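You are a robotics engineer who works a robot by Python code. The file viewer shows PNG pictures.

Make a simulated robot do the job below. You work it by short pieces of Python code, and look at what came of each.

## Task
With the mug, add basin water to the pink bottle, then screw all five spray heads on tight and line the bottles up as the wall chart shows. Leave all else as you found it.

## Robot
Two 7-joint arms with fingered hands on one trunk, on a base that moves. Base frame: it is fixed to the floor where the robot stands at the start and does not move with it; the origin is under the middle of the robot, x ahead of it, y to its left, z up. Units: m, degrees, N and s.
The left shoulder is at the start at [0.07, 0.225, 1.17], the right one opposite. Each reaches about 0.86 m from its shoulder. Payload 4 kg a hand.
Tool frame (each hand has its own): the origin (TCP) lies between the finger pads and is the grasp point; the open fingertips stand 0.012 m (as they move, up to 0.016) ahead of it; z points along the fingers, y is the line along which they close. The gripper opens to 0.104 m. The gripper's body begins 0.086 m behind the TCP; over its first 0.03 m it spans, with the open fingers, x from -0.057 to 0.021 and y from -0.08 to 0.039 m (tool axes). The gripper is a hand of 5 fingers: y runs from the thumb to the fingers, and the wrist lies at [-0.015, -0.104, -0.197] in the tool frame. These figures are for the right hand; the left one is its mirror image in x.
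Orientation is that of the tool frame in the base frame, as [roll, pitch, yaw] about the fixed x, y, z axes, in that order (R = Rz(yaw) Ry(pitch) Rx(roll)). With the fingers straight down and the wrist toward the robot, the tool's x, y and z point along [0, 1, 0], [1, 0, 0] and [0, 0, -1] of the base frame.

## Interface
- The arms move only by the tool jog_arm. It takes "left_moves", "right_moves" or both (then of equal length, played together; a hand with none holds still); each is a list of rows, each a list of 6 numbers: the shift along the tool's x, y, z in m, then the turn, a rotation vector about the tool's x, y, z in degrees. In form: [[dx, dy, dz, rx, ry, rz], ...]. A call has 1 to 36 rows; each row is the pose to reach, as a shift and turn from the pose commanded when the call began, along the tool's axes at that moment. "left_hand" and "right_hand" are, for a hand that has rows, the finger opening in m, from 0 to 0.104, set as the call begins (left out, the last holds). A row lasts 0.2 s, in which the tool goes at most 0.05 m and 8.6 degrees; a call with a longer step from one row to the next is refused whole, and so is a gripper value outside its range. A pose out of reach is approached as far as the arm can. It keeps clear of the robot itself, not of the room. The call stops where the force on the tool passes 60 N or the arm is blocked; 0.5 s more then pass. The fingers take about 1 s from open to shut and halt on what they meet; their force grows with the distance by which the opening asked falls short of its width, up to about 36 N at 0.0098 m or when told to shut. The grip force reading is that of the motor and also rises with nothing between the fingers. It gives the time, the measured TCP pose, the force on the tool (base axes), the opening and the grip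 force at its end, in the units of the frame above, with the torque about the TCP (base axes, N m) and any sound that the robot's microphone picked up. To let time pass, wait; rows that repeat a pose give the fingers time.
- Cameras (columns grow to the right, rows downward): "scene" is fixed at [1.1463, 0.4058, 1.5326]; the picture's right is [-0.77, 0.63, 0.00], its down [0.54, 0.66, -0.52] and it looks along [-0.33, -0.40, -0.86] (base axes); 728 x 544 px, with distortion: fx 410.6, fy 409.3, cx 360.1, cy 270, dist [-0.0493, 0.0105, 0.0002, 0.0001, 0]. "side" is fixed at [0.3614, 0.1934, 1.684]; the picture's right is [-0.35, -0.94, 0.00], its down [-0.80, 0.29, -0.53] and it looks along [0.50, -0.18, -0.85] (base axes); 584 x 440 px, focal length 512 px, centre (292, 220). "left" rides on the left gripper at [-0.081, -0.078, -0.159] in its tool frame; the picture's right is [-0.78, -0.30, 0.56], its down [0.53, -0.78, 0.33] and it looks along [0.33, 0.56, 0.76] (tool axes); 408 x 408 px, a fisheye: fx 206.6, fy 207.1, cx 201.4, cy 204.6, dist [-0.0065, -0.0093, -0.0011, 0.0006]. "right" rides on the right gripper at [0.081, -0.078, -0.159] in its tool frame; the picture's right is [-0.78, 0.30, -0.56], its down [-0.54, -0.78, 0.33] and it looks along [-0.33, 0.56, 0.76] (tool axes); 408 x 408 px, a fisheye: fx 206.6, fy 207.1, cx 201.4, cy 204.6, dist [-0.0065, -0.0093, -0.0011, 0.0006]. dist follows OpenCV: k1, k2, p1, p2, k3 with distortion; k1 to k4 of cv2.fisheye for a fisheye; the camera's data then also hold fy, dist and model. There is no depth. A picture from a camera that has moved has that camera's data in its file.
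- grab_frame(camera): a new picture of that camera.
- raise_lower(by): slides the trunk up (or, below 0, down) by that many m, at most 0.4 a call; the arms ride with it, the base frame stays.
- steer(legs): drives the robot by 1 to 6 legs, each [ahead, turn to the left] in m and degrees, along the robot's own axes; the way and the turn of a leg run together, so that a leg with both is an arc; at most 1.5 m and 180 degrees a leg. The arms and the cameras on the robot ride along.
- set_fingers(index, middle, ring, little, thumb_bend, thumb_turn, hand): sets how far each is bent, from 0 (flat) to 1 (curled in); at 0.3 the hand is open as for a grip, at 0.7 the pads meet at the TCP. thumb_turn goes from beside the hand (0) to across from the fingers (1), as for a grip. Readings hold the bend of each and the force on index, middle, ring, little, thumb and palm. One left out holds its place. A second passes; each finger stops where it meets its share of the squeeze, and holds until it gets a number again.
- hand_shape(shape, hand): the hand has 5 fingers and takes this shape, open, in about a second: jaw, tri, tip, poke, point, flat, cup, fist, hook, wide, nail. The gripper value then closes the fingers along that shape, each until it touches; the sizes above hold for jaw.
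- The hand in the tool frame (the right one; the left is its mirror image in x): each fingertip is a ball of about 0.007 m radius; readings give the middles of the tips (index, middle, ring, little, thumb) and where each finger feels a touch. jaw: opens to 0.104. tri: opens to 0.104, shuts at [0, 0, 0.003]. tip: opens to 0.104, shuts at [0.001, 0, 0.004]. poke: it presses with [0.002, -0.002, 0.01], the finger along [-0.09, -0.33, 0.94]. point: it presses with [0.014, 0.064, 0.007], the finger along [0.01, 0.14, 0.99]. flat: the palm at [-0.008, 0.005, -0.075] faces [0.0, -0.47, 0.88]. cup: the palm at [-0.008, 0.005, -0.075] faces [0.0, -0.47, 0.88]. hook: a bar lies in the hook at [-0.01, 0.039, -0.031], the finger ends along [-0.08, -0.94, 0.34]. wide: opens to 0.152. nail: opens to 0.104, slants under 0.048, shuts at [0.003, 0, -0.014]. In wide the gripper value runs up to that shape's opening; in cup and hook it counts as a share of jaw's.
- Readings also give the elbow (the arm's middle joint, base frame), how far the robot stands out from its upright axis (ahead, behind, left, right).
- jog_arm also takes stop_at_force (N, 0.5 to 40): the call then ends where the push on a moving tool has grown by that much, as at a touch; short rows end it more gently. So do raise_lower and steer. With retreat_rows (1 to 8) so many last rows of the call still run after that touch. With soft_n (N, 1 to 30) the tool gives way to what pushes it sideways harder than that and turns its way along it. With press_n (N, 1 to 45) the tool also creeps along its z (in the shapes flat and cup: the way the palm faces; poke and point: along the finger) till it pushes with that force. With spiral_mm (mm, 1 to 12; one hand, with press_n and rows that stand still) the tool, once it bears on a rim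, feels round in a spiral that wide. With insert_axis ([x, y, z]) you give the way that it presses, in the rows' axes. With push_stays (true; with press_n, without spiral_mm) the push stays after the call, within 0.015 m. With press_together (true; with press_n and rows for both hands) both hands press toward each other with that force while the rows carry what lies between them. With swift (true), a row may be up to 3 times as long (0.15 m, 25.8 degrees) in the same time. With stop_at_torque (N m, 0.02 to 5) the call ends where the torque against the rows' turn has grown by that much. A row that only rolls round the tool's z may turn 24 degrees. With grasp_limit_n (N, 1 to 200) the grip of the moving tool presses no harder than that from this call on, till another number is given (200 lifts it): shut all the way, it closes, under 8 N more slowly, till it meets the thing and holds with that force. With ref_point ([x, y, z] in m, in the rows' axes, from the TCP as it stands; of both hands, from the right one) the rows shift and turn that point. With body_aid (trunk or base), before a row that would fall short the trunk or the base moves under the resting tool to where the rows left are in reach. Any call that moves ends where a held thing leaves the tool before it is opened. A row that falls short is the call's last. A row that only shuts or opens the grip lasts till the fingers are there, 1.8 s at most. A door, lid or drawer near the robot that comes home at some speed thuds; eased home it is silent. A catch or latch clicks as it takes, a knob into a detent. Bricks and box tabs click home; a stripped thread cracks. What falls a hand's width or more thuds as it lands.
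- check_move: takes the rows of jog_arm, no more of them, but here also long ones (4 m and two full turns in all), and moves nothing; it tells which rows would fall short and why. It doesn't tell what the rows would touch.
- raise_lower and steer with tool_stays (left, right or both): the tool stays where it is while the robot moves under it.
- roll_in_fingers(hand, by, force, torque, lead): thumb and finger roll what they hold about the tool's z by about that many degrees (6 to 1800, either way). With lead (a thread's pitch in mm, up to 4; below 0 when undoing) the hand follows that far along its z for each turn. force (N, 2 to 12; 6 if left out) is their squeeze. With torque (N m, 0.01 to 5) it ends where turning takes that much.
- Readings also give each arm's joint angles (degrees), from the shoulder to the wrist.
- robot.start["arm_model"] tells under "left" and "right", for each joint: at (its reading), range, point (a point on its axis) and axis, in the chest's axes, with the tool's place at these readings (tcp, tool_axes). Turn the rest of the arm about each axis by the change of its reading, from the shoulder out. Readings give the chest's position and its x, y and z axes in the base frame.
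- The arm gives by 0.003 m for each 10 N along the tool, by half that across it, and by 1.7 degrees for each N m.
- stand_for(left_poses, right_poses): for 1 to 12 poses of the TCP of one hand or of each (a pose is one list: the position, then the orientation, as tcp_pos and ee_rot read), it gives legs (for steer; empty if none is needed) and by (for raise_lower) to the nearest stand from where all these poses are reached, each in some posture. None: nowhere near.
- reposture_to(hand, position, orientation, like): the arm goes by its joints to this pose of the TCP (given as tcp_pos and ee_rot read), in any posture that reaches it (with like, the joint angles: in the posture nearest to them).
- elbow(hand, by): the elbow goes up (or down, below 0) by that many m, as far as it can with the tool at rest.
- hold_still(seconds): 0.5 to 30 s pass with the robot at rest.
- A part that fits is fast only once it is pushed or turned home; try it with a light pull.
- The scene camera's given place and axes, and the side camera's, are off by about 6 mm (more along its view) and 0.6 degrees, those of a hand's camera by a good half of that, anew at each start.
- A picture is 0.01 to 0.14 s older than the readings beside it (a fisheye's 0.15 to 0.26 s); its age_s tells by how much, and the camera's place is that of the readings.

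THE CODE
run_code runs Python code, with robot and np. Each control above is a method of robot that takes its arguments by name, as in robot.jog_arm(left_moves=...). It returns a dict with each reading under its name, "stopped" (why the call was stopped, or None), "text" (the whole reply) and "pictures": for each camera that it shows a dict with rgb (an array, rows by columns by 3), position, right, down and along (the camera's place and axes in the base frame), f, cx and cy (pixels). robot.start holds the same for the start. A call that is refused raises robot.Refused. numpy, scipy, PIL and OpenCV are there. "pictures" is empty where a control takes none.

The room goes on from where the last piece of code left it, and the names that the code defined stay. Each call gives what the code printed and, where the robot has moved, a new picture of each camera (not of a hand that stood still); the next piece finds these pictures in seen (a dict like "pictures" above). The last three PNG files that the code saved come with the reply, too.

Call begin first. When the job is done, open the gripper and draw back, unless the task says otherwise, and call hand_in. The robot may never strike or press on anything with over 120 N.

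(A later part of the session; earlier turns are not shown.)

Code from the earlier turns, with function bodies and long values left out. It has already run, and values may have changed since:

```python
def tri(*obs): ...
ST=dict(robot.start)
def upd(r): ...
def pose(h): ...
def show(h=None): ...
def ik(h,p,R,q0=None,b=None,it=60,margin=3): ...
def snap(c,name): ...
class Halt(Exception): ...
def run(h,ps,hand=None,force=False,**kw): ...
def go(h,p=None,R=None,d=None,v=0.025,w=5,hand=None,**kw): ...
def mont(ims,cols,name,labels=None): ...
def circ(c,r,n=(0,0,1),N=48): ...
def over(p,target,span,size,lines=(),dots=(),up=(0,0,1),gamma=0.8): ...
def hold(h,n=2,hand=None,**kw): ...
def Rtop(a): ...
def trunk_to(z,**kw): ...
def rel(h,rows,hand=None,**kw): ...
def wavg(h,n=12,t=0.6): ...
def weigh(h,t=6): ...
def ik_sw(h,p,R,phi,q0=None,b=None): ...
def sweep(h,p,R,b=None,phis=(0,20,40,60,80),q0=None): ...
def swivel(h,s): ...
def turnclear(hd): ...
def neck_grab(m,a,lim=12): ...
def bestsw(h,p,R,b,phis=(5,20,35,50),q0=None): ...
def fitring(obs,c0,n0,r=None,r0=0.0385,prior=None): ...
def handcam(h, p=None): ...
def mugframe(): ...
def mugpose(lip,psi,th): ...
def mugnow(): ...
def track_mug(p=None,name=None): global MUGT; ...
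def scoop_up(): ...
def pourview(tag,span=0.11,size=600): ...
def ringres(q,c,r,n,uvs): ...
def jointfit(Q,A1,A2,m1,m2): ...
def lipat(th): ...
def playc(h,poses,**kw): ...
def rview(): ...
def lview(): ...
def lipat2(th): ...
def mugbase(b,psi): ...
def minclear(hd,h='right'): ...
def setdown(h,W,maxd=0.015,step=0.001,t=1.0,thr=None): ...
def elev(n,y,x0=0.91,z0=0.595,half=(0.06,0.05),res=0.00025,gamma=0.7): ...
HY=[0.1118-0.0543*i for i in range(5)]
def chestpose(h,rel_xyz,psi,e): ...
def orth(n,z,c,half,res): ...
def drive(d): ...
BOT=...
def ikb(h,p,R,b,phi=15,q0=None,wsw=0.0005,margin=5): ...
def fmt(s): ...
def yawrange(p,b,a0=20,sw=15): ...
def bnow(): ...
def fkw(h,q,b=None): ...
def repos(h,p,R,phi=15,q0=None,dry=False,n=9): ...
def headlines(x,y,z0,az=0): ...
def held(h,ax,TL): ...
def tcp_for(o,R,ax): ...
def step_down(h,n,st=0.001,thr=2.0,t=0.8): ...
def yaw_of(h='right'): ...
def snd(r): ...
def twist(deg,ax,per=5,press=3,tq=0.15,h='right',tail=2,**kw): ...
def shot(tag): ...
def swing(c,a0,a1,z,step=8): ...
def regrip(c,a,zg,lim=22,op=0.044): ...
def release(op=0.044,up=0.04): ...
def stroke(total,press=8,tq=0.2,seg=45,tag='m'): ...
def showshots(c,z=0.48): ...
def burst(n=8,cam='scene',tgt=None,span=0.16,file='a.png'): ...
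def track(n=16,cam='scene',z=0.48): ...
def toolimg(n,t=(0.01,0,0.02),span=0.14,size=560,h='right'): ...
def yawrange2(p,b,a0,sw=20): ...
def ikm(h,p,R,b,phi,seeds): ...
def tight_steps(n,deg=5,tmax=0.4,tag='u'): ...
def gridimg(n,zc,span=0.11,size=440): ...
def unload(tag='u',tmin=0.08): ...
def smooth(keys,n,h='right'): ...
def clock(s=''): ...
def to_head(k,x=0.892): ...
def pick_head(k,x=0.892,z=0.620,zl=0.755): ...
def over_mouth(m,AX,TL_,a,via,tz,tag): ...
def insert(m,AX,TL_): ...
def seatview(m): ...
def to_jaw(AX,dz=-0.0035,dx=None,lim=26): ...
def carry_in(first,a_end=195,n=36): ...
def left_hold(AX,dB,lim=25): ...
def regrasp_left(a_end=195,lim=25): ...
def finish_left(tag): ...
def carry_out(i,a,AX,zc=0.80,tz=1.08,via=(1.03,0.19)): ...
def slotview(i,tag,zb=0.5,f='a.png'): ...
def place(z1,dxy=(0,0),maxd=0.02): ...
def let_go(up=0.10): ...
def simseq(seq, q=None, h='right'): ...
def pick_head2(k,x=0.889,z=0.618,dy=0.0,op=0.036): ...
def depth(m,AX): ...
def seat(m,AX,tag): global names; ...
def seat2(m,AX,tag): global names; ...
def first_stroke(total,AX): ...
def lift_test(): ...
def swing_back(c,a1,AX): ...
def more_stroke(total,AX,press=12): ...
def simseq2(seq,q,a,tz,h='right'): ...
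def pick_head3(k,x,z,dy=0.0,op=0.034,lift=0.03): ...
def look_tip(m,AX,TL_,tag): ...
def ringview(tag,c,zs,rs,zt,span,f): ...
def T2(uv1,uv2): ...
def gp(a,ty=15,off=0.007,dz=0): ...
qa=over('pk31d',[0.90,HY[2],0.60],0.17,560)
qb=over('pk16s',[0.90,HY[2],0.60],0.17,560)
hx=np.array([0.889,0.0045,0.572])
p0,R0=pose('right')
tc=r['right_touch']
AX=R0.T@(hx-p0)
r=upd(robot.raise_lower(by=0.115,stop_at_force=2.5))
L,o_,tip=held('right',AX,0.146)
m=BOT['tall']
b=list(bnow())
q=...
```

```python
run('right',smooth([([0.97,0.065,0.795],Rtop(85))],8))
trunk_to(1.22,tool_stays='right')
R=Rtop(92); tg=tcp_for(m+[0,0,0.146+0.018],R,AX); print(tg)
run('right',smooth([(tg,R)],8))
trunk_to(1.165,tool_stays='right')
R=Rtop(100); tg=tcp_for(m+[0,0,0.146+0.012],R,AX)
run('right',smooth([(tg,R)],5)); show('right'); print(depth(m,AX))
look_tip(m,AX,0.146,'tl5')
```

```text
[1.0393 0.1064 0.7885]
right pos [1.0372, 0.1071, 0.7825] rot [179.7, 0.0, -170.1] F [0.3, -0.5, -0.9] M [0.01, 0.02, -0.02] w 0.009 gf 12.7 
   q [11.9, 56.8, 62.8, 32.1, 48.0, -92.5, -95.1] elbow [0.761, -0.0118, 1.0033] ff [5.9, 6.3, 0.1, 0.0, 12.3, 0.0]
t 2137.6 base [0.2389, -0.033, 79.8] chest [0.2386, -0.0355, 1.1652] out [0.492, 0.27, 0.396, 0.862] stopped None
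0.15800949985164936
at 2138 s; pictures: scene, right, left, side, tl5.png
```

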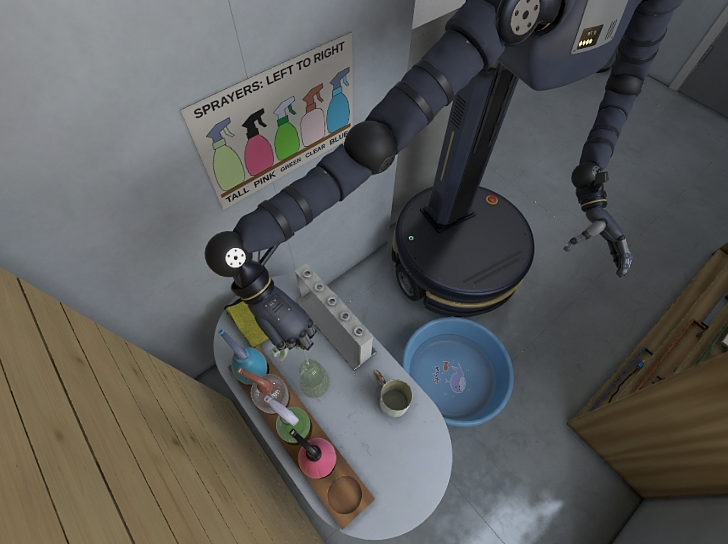

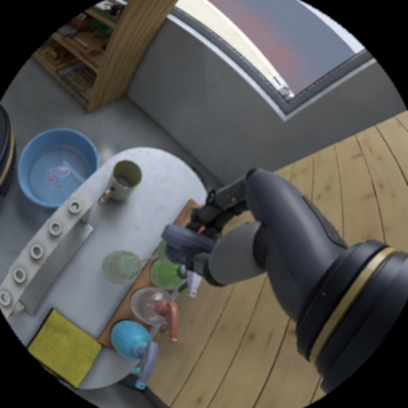

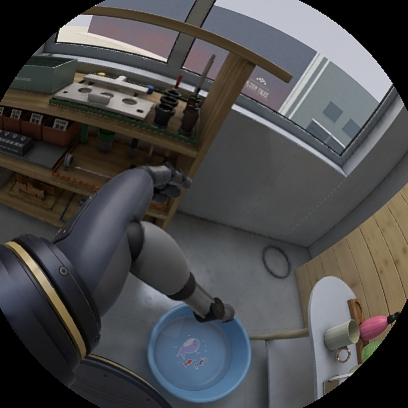

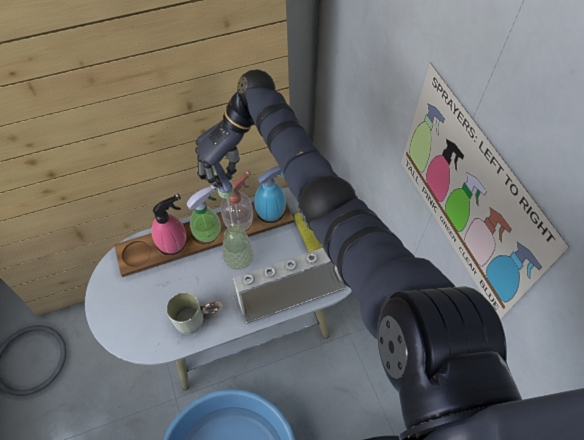

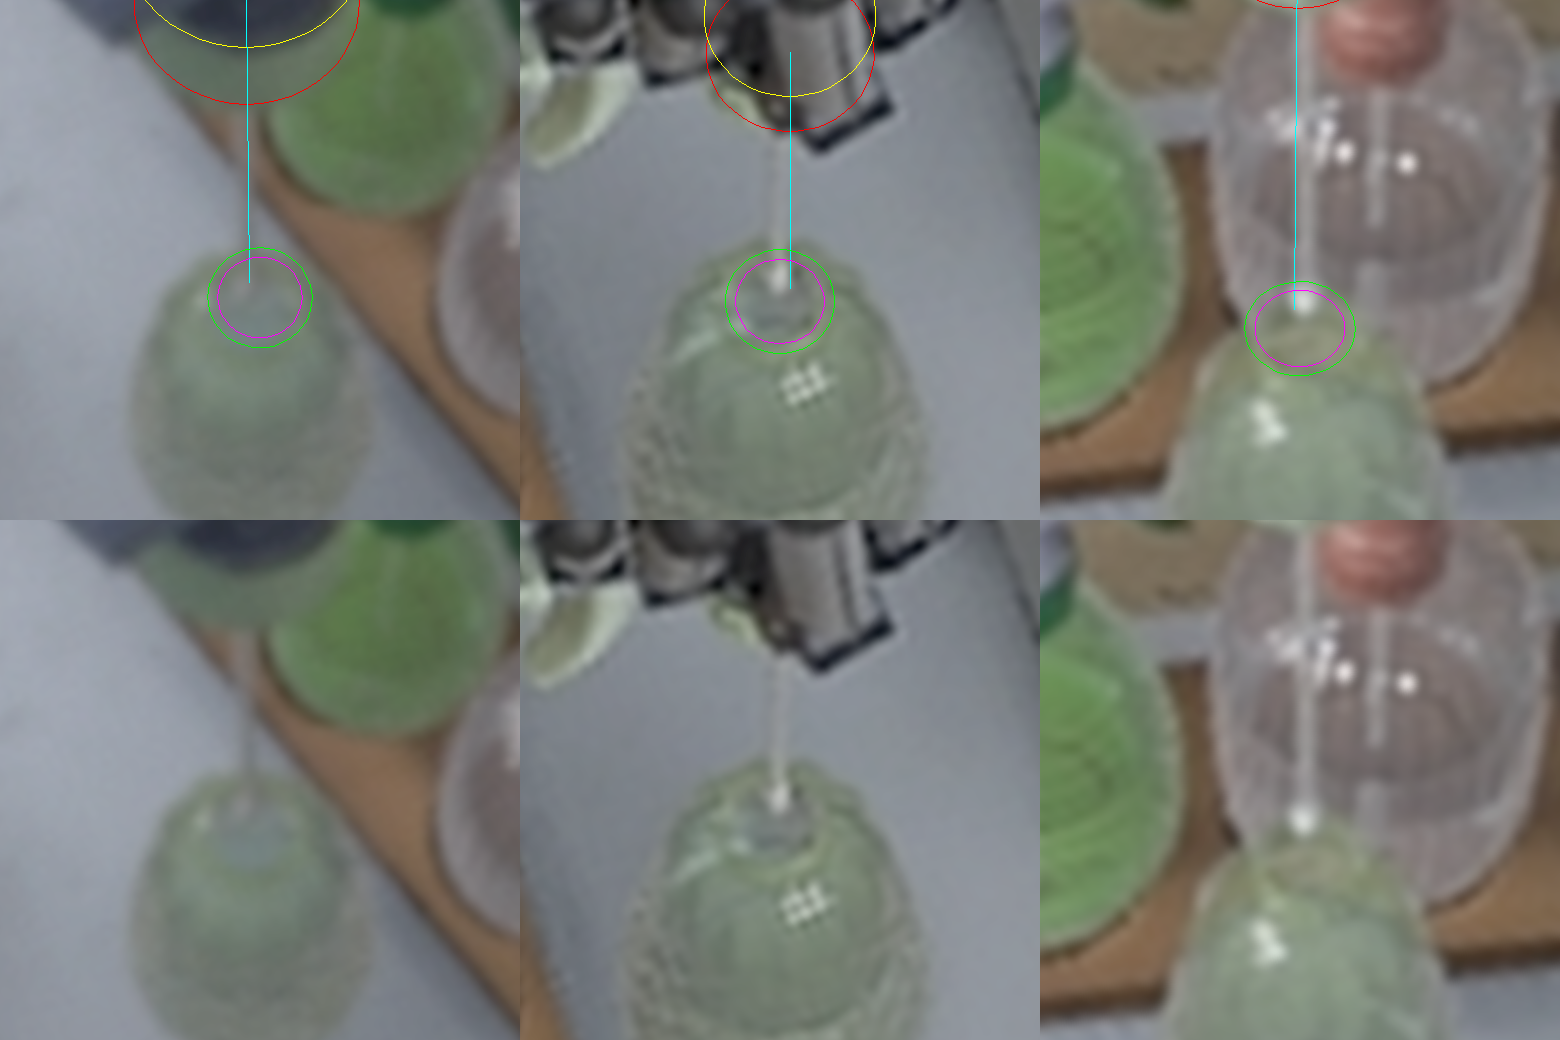

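```python
r=upd(robot.raise_lower(by=-0.035,stop_at_force=2)); print(r['stopped'],depth(m,AX))
look_tip(m,AX,0.146,'tl6')
```

```text
None 0.12271272442404779
at 2144 s; pictures: scene, right, left, side, tl6.png
```

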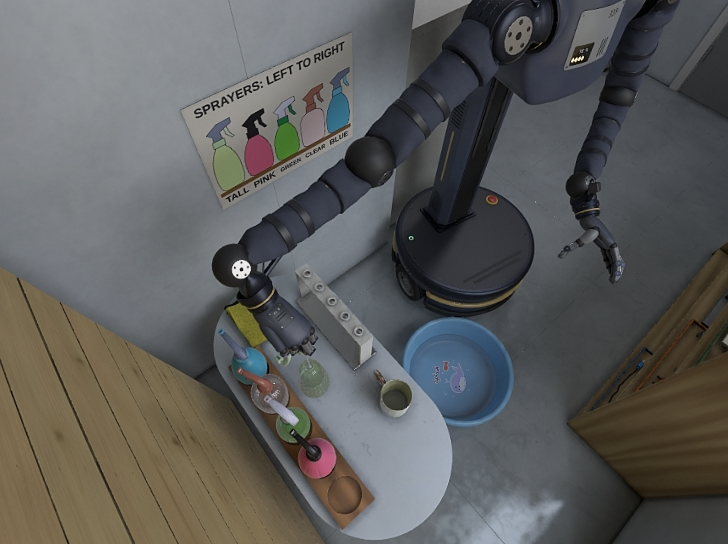

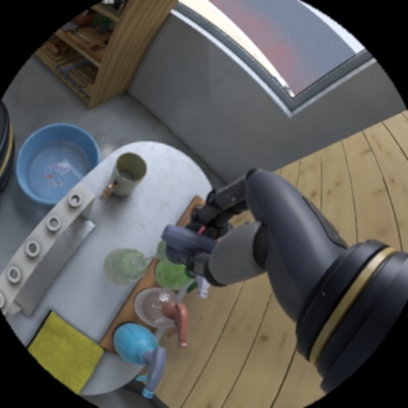

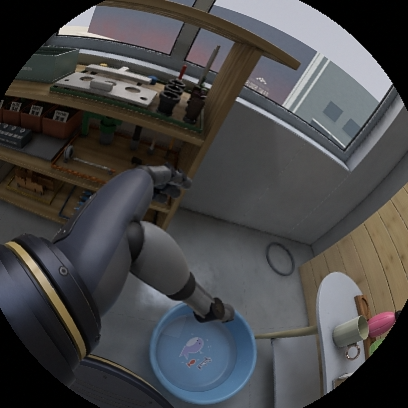

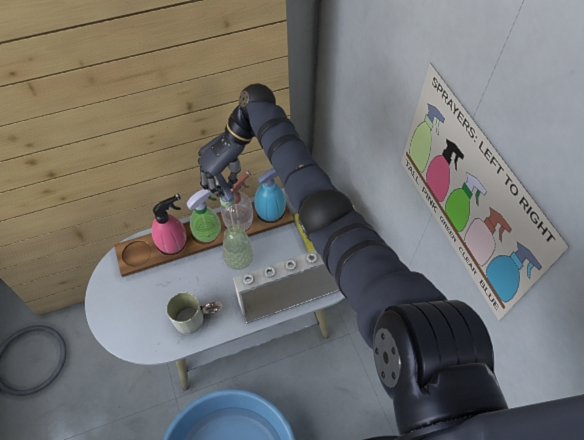

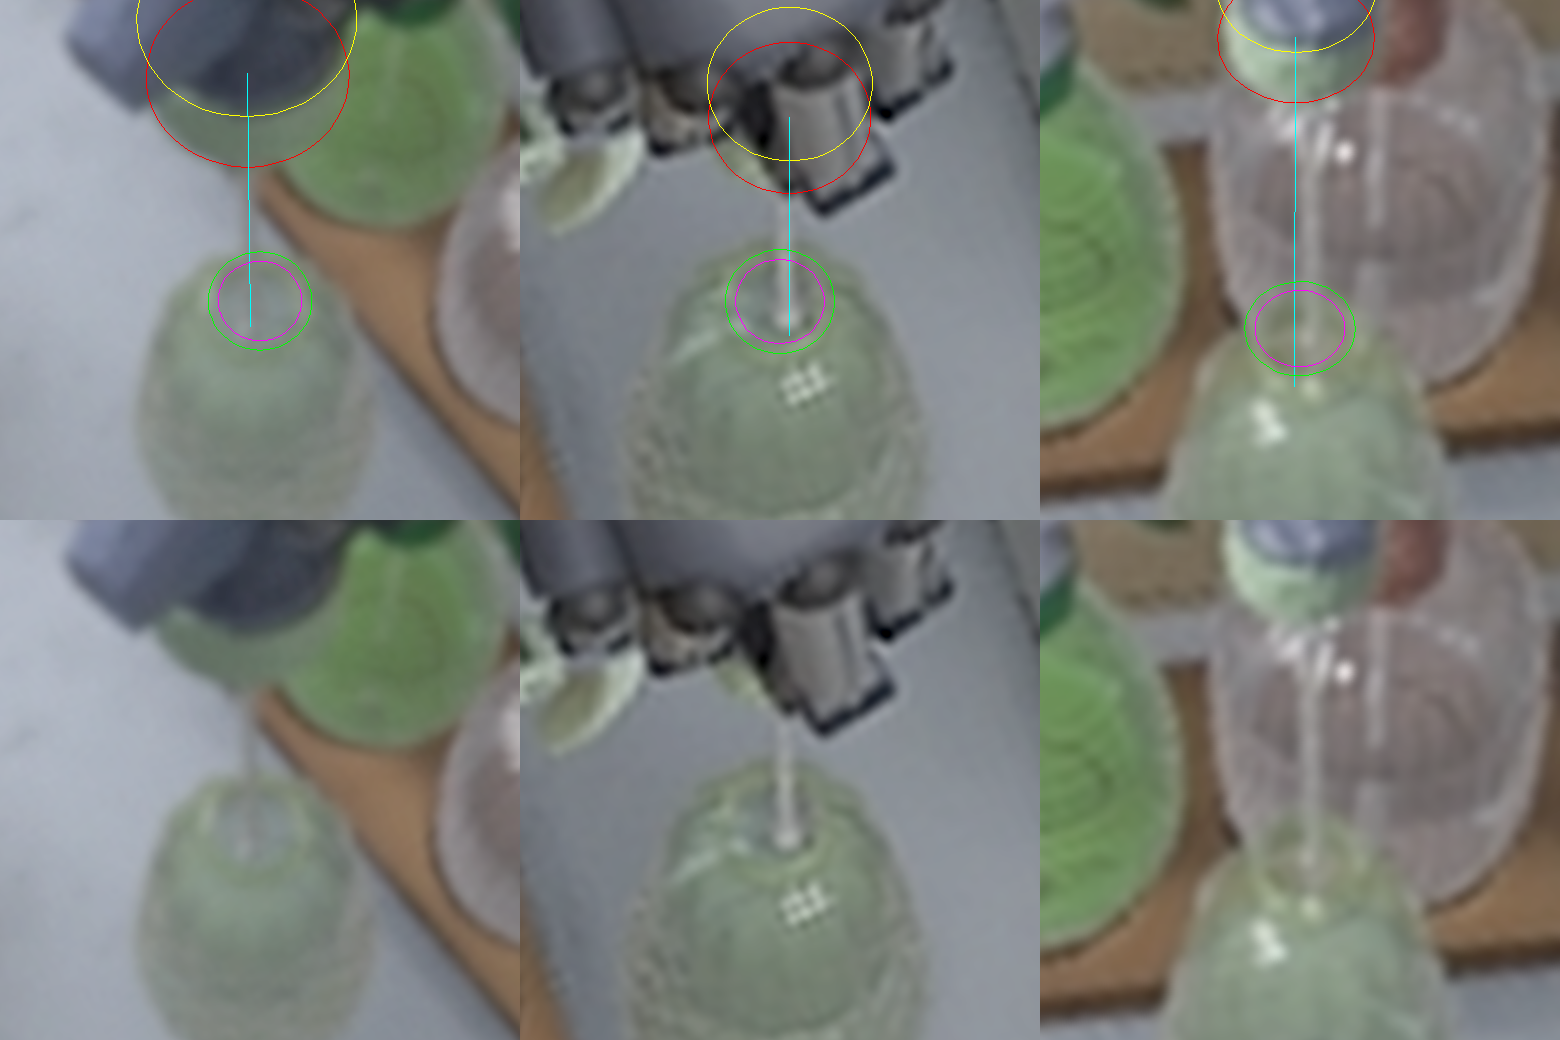

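```python
go('right',d=[0.002,-0.0003,0],v=0.002)
r=upd(robot.raise_lower(by=-(depth(m,AX)-0.004),stop_at_force=2)); print(r['stopped'],depth(m,AX))
if depth(m,AX)>0.009: look_tip(m,AX,0.146,'tl7'); raise Halt('early')
seat2(m,AX,'tl8'); show('right')
```

```text
None 0.003912724424047775
depth 0.0039
depth -0.0020 [-0.16, -0.09, -0.53]
yaw 79.8 axis [1.038  0.1037 0.5687] F [-0.55, -0.28, 0.87] M [0.06, -0.01, -0.03] w 0.0078 [4.8, 7.3, 0.0, 0.0, 12.8, 0.0] q [6, 47, 70, 49, 44, -86, -75] {}
yaw 99.9 axis [1.0377 0.1046 0.5692] F [-0.35, 0.59, 2.66] M [0.0, 0.04, -0.02] w 0.008 [6.7, 6.2, 0.0, 0.0, 12.5, 0.0] q [14, 58, 61, 26, 48, -89, -98] {}
depth -0.0089
right pos [1.0389, 0.1067, 0.6156] rot [179.8, -0.1, -170.1] F [-0.5, 0.2, 3.4] M [0.0, 0.04, -0.02] w 0.008 gf 11.6 
   q [13.6, 58.3, 60.8, 25.9, 48.4, -89.3, -98.1] elbow [0.7646, -0.0115, 0.8598] ff [6.7, 6.2, 0.0, 0.0, 12.5, 0.0]
t 2161.3 base [0.2389, -0.033, 79.8] chest [0.2373, -0.0346, 1.0133] out [0.492, 0.27, 0.396, 0.862] stopped None
at 2161 s; pictures: scene, right, left, side, tl8.png
```

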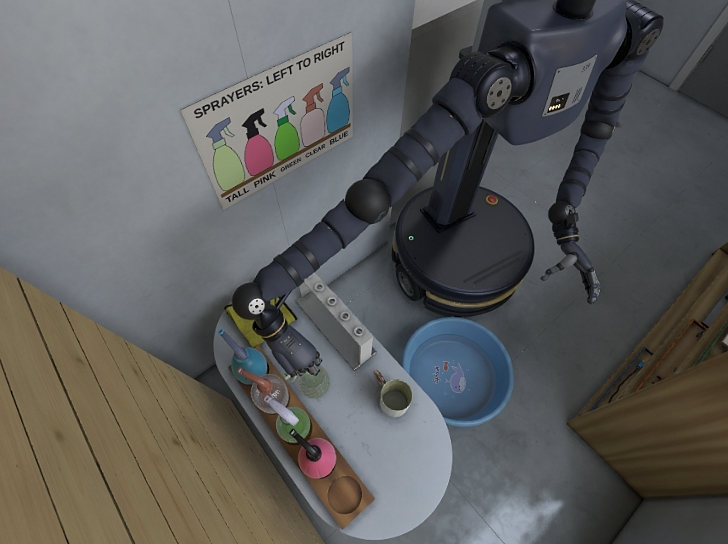

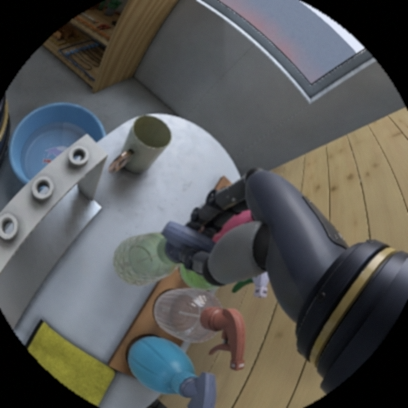

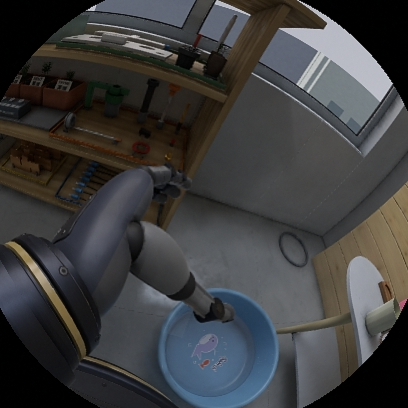

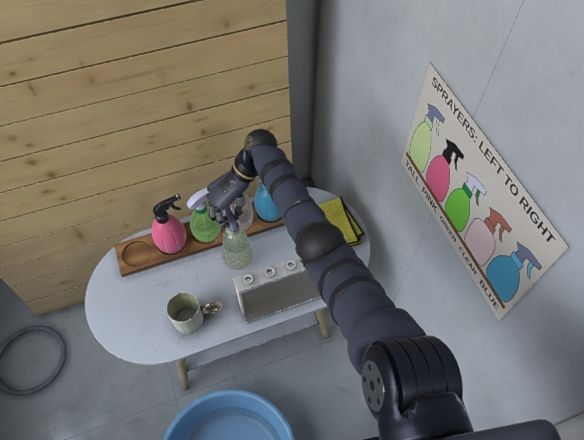

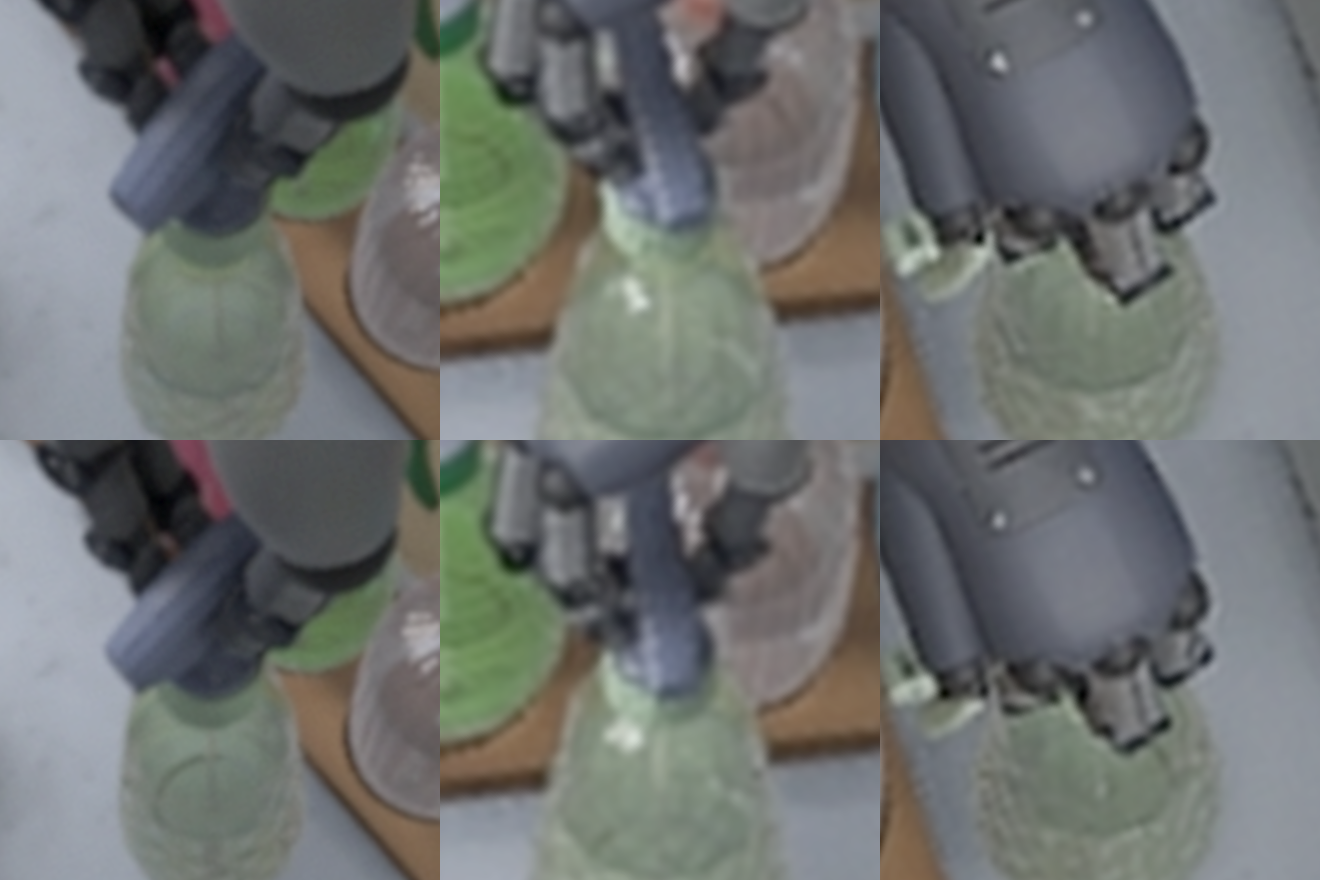

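```python
first_stroke(174,AX); print(depth(m,AX))
names=[]; shot('tl9')
f=lift_test(); shot('tl10')
mont([over(n+s,m+[0,0,-0.04],0.22,440)['img'] for n in names for s in('','d','s')],3,'tl10.png')
```

```text
yaw 12.8 axis [1.0386 0.1035 0.5675] F [-1.3, -1.2, 7.0] M [0.01, -0.01, -0.01] w 0.0082 [10.5, 9.3, 0.0, 0.0, 21.3, 0.0] q [12, 26, 70, 80, 1, -71, -6] {}
yaw -74.0 axis [1.0386 0.104  0.5671] F [-1.9, 0.0, 8.9] M [0.05, -0.01, 0.04] w 0.0085 [9.6, 10.5, 0.0, 0.1, 21.4, 0.0] q [39, 32, 66, 50, -61, -89, 83] {}
-0.010972057346322228
lift [-0.15 -0.39 -4.76] [1.0388, 0.102, 0.6147]
at 2176 s; pictures: scene, right, side, tl10.png
```

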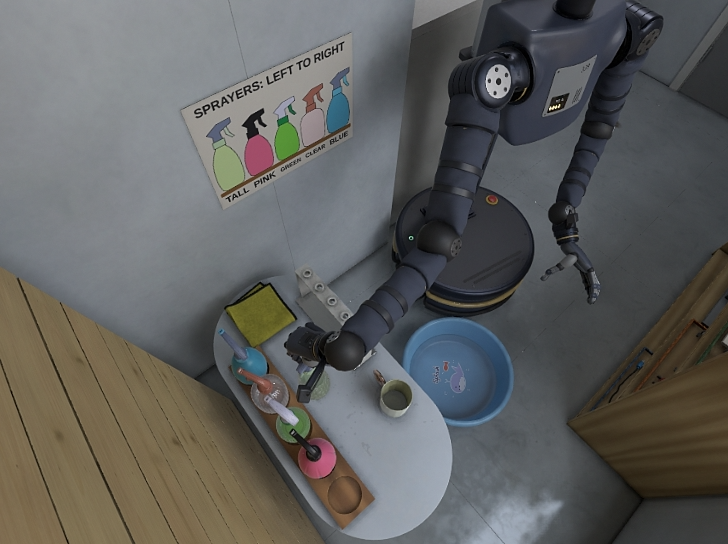

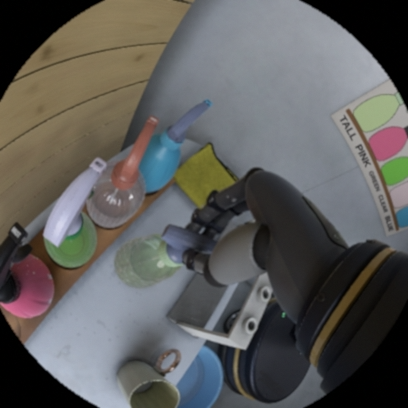

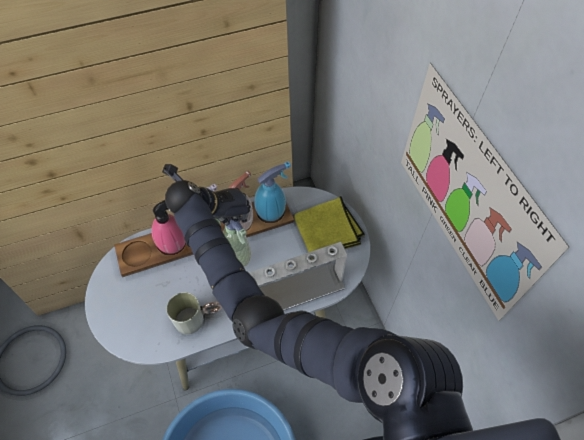

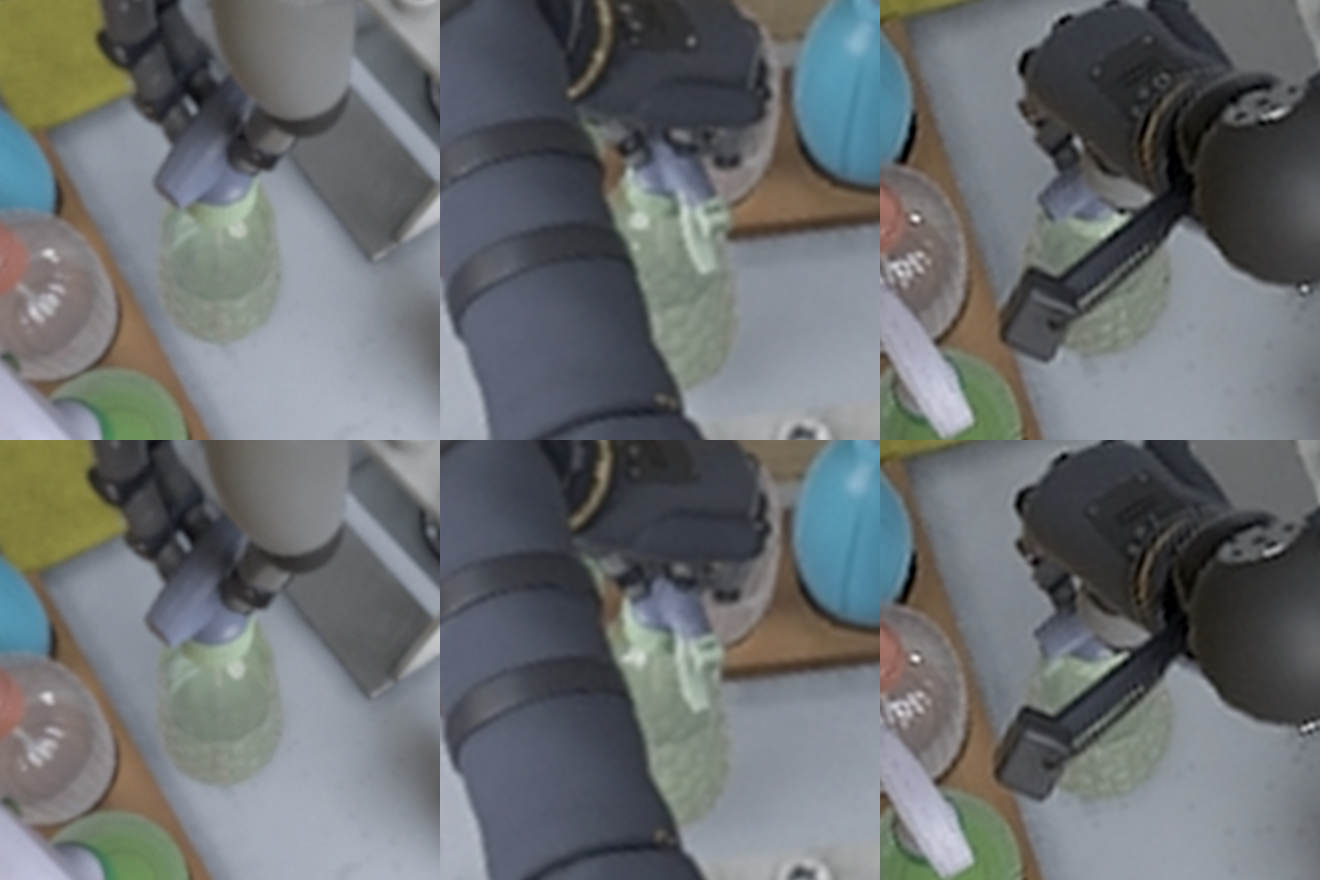

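```python
c=np.array([1.022,0.125]); print(yawrange(np.r_[c,0.615],bnow(),20))
rel('right',[[0,0,-0.001*(i+1),0,0,0] for i in range(3)])
swing_back(c,100,AX); names=[]; shot('tl11'); print(depth(m,AX))
r=more_stroke(171,AX); shot('tl12'); print(depth(m,AX))
mont([over(n+s,[c[0],c[1],0.53],0.24,440)['img'] for n in names for s in('','d','s')],3,'tl12.png')
```

```text
[(115, [23, 64, 34, 13, 63, -90, -111], 0.33), (-100, [48, 43, 57, 25, -55, -101, 117], 0.45)]
down after 4 [-0.23 -0.94 -0.29] [1.0245, 0.1283, 0.6131]
-0.011361554737803758
yaw 43.4 axis [1.0227 0.124  0.5668] F [-0.5, -2.4, 6.3] M [-0.02, 0.07, 0.0] w 0.0077 [9.9, 10.2, 0.0, 0.1, 22.2, 0.0] q [5, 31, 68, 76, 26, -75, -33] {}
yaw -13.9 axis [1.0232 0.1235 0.5668] F [-1.4, -1.6, 7.6] M [-0.05, 0.02, 0.02] w 0.0076 [9.9, 10.0, 0.0, 0.0, 21.7, 0.0] q [20, 21, 66, 81, -25, -74, 23] {}
yaw -71.2 axis [1.0224 0.1258 0.5662] F [-0.7, -0.8, 8.0] M [0.01, 0.04, 0.03] w 0.0078 [11.6, 10.3, 0.0, 0.0, 21.6, 0.0] q [38, 28, 64, 55, -60, -91, 81] {}
-0.011887859766649633
at 2201 s; pictures: scene, right, side, tl12.png
```

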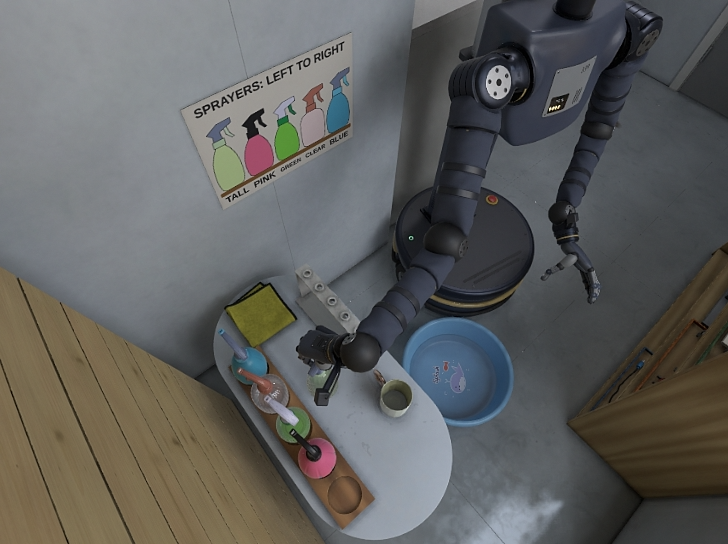

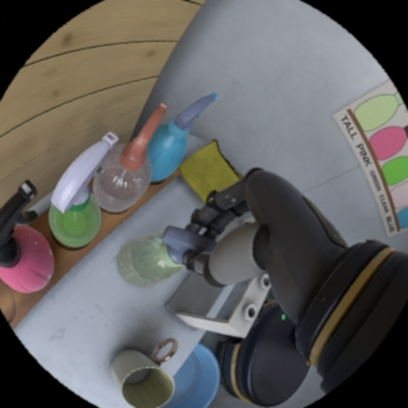

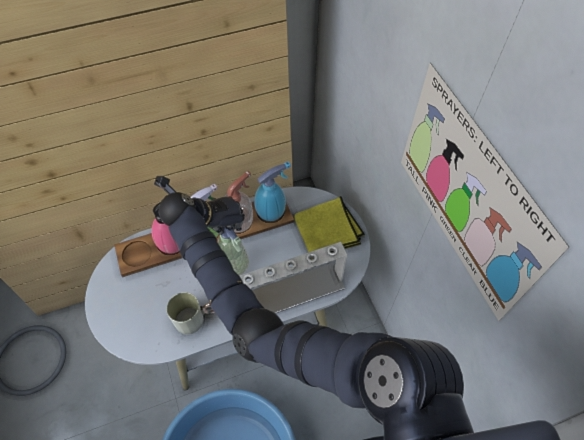

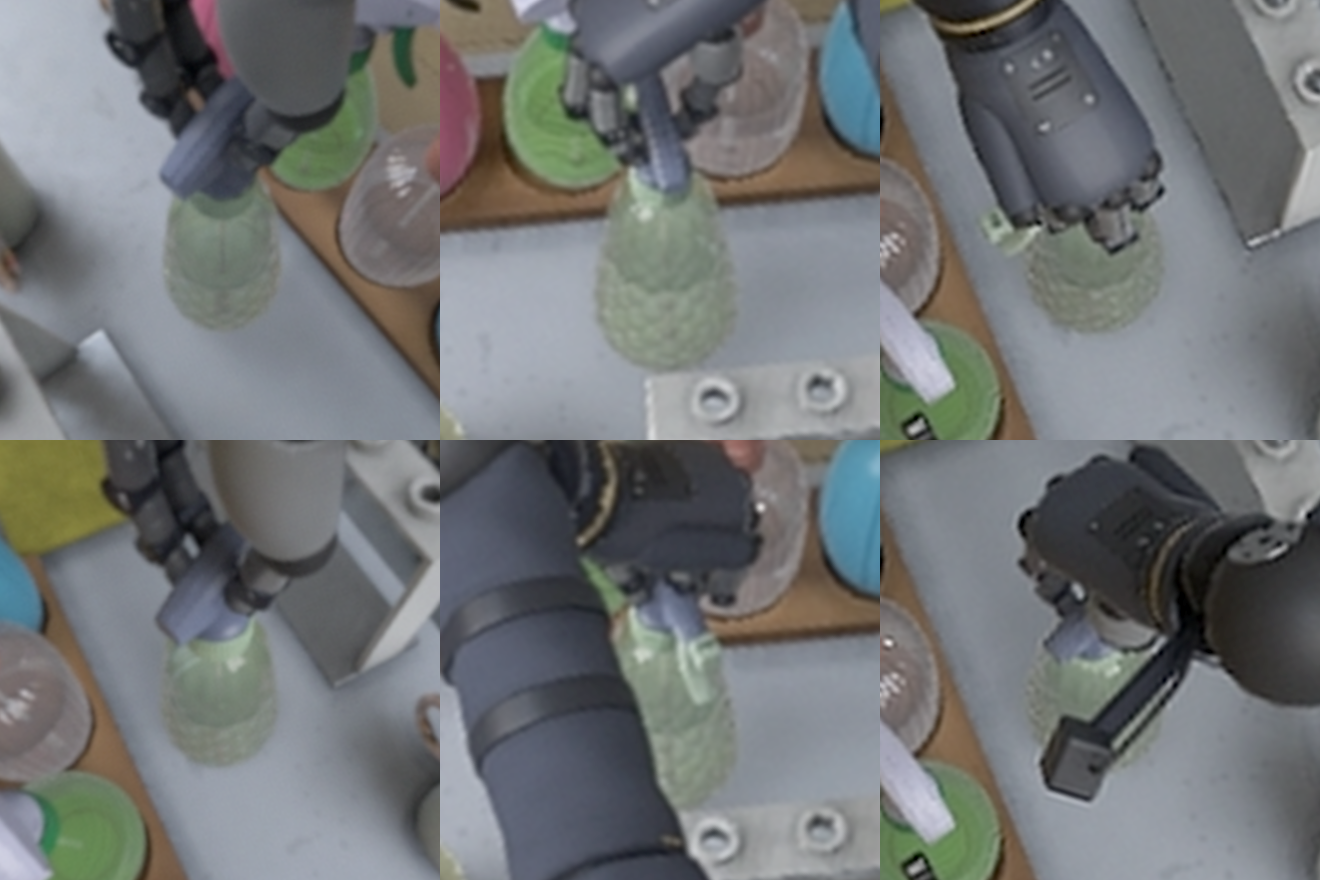

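```python
lift_test(); rel('right',[[0,0,-0.001*(i+1),0,0,0] for i in range(2)])
swing_back(c,100,AX); names=[]; shot('tl13'); print(depth(m,AX))
r=more_stroke(87,AX); shot('tl14'); print(depth(m,AX))
mont([over(n+s,[c[0],c[1],0.53],0.24,440)['img'] for n in names for s in('','d','s')],3,'tl14.png')
```

```text
lift [-0.14 -0.12 -4.94] [1.0223, 0.1221, 0.6143]
down after 3 [ 0.2  -0.42 -0.45] [1.0208, 0.1274, 0.6124]
-0.012066392347637622
yaw 71.0 axis [1.0207 0.1243 0.5654] F [1.1, -0.7, 6.7] M [-0.07, -0.01, 0.03] w 0.0082 [9.9, 10.6, 0.0, 0.0, 22.6, 0.0] q [2, 40, 66, 62, 45, -81, -60] {}
yaw 42.0 axis [1.0214 0.1248 0.564 ] F [0.7, -2.0, 7.3] M [-0.02, -0.01, 0.02] w 0.0082 [9.7, 11.0, 0.0, 0.1, 22.6, 0.1] q [4, 31, 67, 76, 26, -74, -30] {}
yaw 12.9 axis [1.0211 0.1242 0.5634] F [-0.3, -0.9, 6.5] M [0.02, 0.0, 0.02] w 0.0083 [9.9, 10.6, 0.1, 0.0, 21.5, 0.0] q [10, 24, 66, 83, 1, -72, -1] {}
-0.014708107372455759
at 2222 s; pictures: scene, right, side, tl14.png
```

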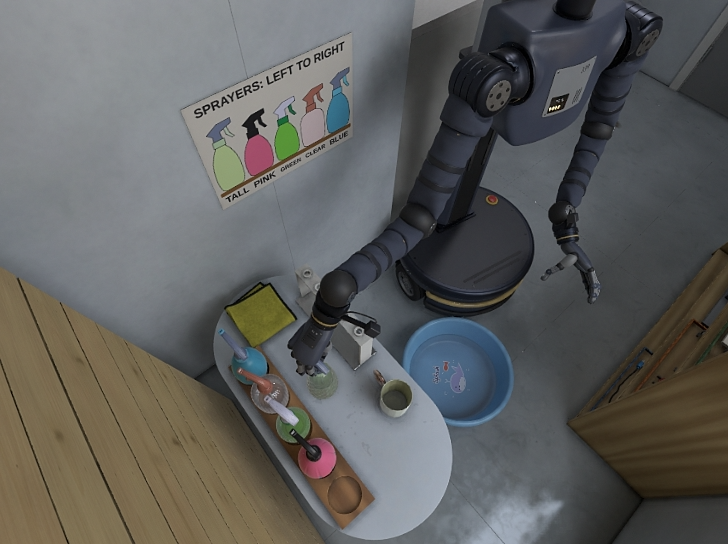

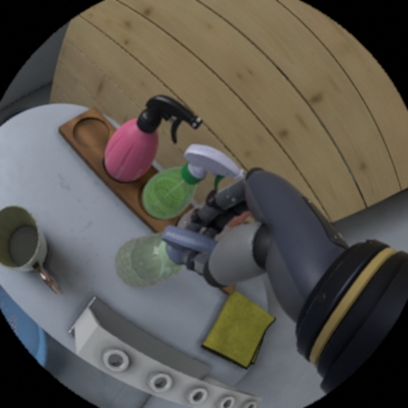

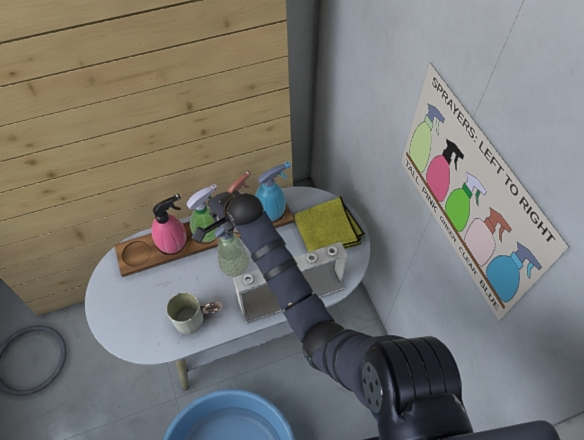

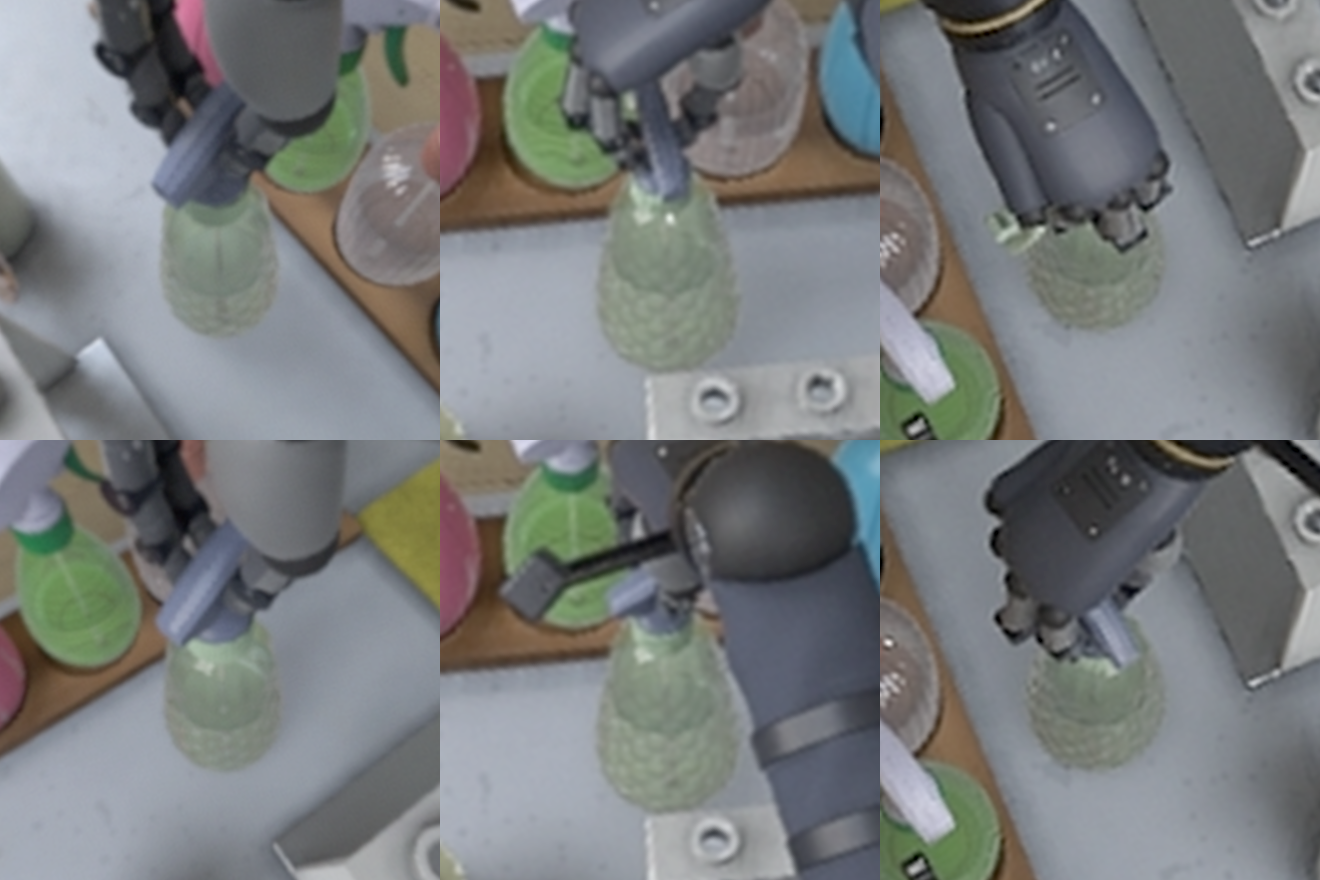

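```python
for i in range(5):
    rel('right',[[0,0,-0.0008*(k+1),0,0,0] for k in range(2)]); f=weigh('right',0.5); print(f,ST['right_tcp_pos'])
    if f[2]<1.5: break
AX=to_jaw(AX,dz=-0.0015); print(AX)
names=[]; shot('tl15'); ZT=pose('right')[0][2]
lift_test(); shot('tl16')
mont([over(n+s,[c[0],c[1],0.55],0.24,440)['img'] for n in names for s in('','d','s')],3,'tl16.png')
```

```text
[-0.51 -1.18  4.74] [1.0232, 0.1237, 0.6099]
[-0.23 -0.7   3.23] [1.0227, 0.124, 0.6099]
[ 0.22 -0.86  0.77] [1.0226, 0.1245, 0.6109]
grip 0.0026 [16.1, 7.8, 2.2, 0.8, 25.3, 0.0] [[0.0059, 0.0027, 0.0047], [-0.0079, 0.0027, 0.007], [-0.0263, -0.0002, -0.0002], [-0.0426, -0.0022, -0.0137], [-0.0001, -0.0139, 0.0033]] [1.0219, 0.1245, 0.6081] [1.8, -1.3, 2.8]
[ 0.     -0.001   0.0449]
lift [ 0.13 -0.34 -4.82] [1.0235, 0.1255, 0.6169]
at 2243 s; pictures: scene, right, side, tl16.png
```

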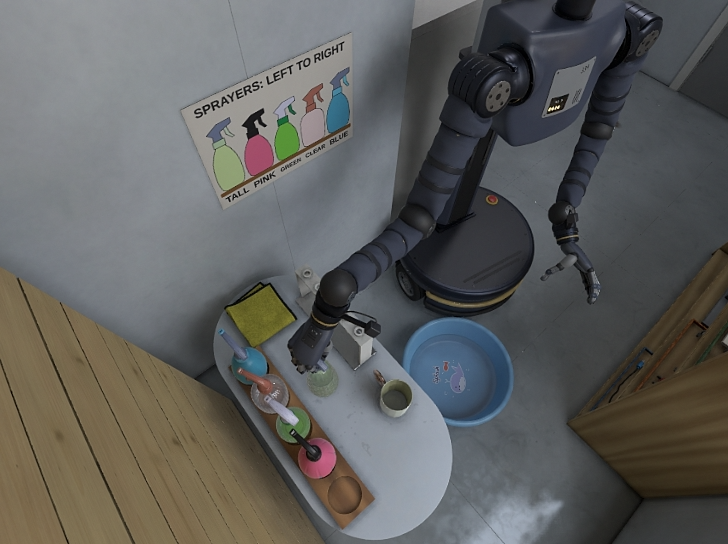

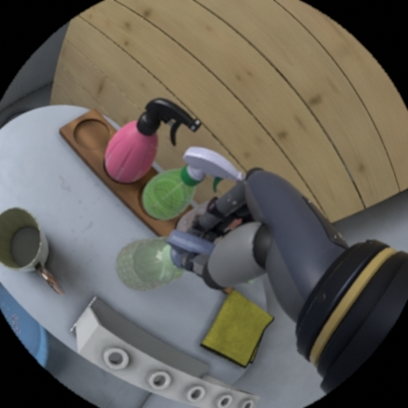

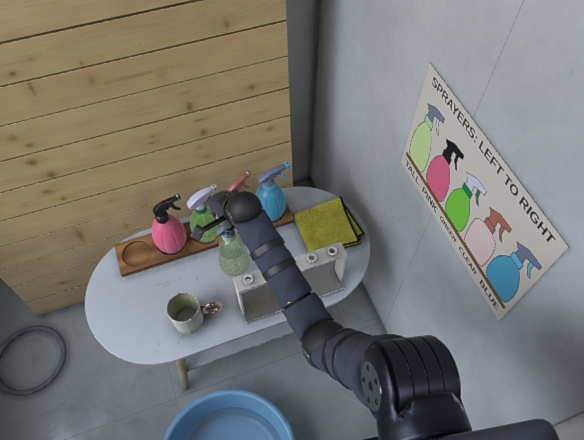

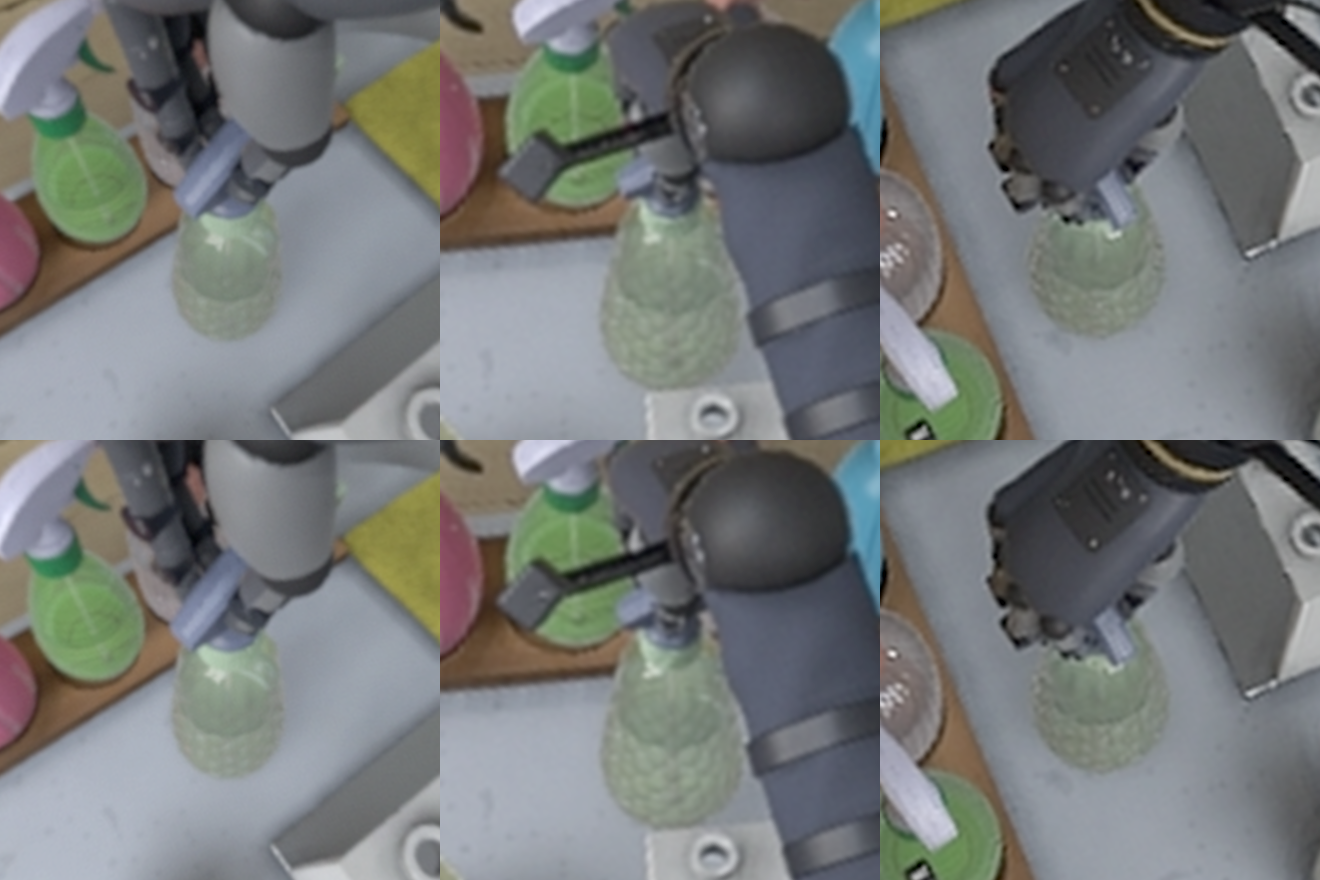

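```python
tc=ST['right_touch']; print(tc,ST['right_finger forces']); AX=np.array([0.0005,(tc[4][1]+(tc[0][1]+tc[1][1])/2)/2,0.045]); print(AX)
carry_in([([1.0,0.18,0.81],Rtop(20)),([0.80,0.37,0.80],Rtop(60))],n=54); print(weigh('right',0.5),ST['right_finger forces'],ST['right_gripper_width'],ST['right_touch'])
snap('left','tl17'); snap('right','tl17r'); snap('scene','tl17s')
pr,Rr=pose('right'); cB=pr+Rr@np.array([AX[0],AX[1],0.145]); L=[circ(cB,0.04),[cB,cB+[0,0,0.145]],circ(cB-[0,0,0.053],0.03)]
mont([over(n,cB+[0,0,0.03],0.28,560,L)['img'] for n in('tl17','tl17r','tl17s')],3,'tl17.png')
```

```text
[[0.0063, 0.0026, 0.0056], [-0.0076, 0.0027, 0.0058], [-0.027, 0.0005, -0.0003], [-0.0423, -0.0024, -0.0124], [0.0001, -0.0137, 0.0034]] [16.5, 7.1, 2.1, 0.7, 26.0, 0.0]
[ 0.0005 -0.0055  0.045 ]
[ 0.19 -0.06 -4.36] [17.4, 4.8, 2.7, 0.9, 25.5, 0.0] 0.0017 [[0.0058, 0.0019, 0.0039], [-0.009, 0.0014, 0.0051], [-0.0274, 0.0002, 0.0003], [-0.042, -0.0019, -0.012], [-0.0013, -0.015, 0.0034]]
at 2262 s; pictures: scene, right, left, side, tl17.png
```

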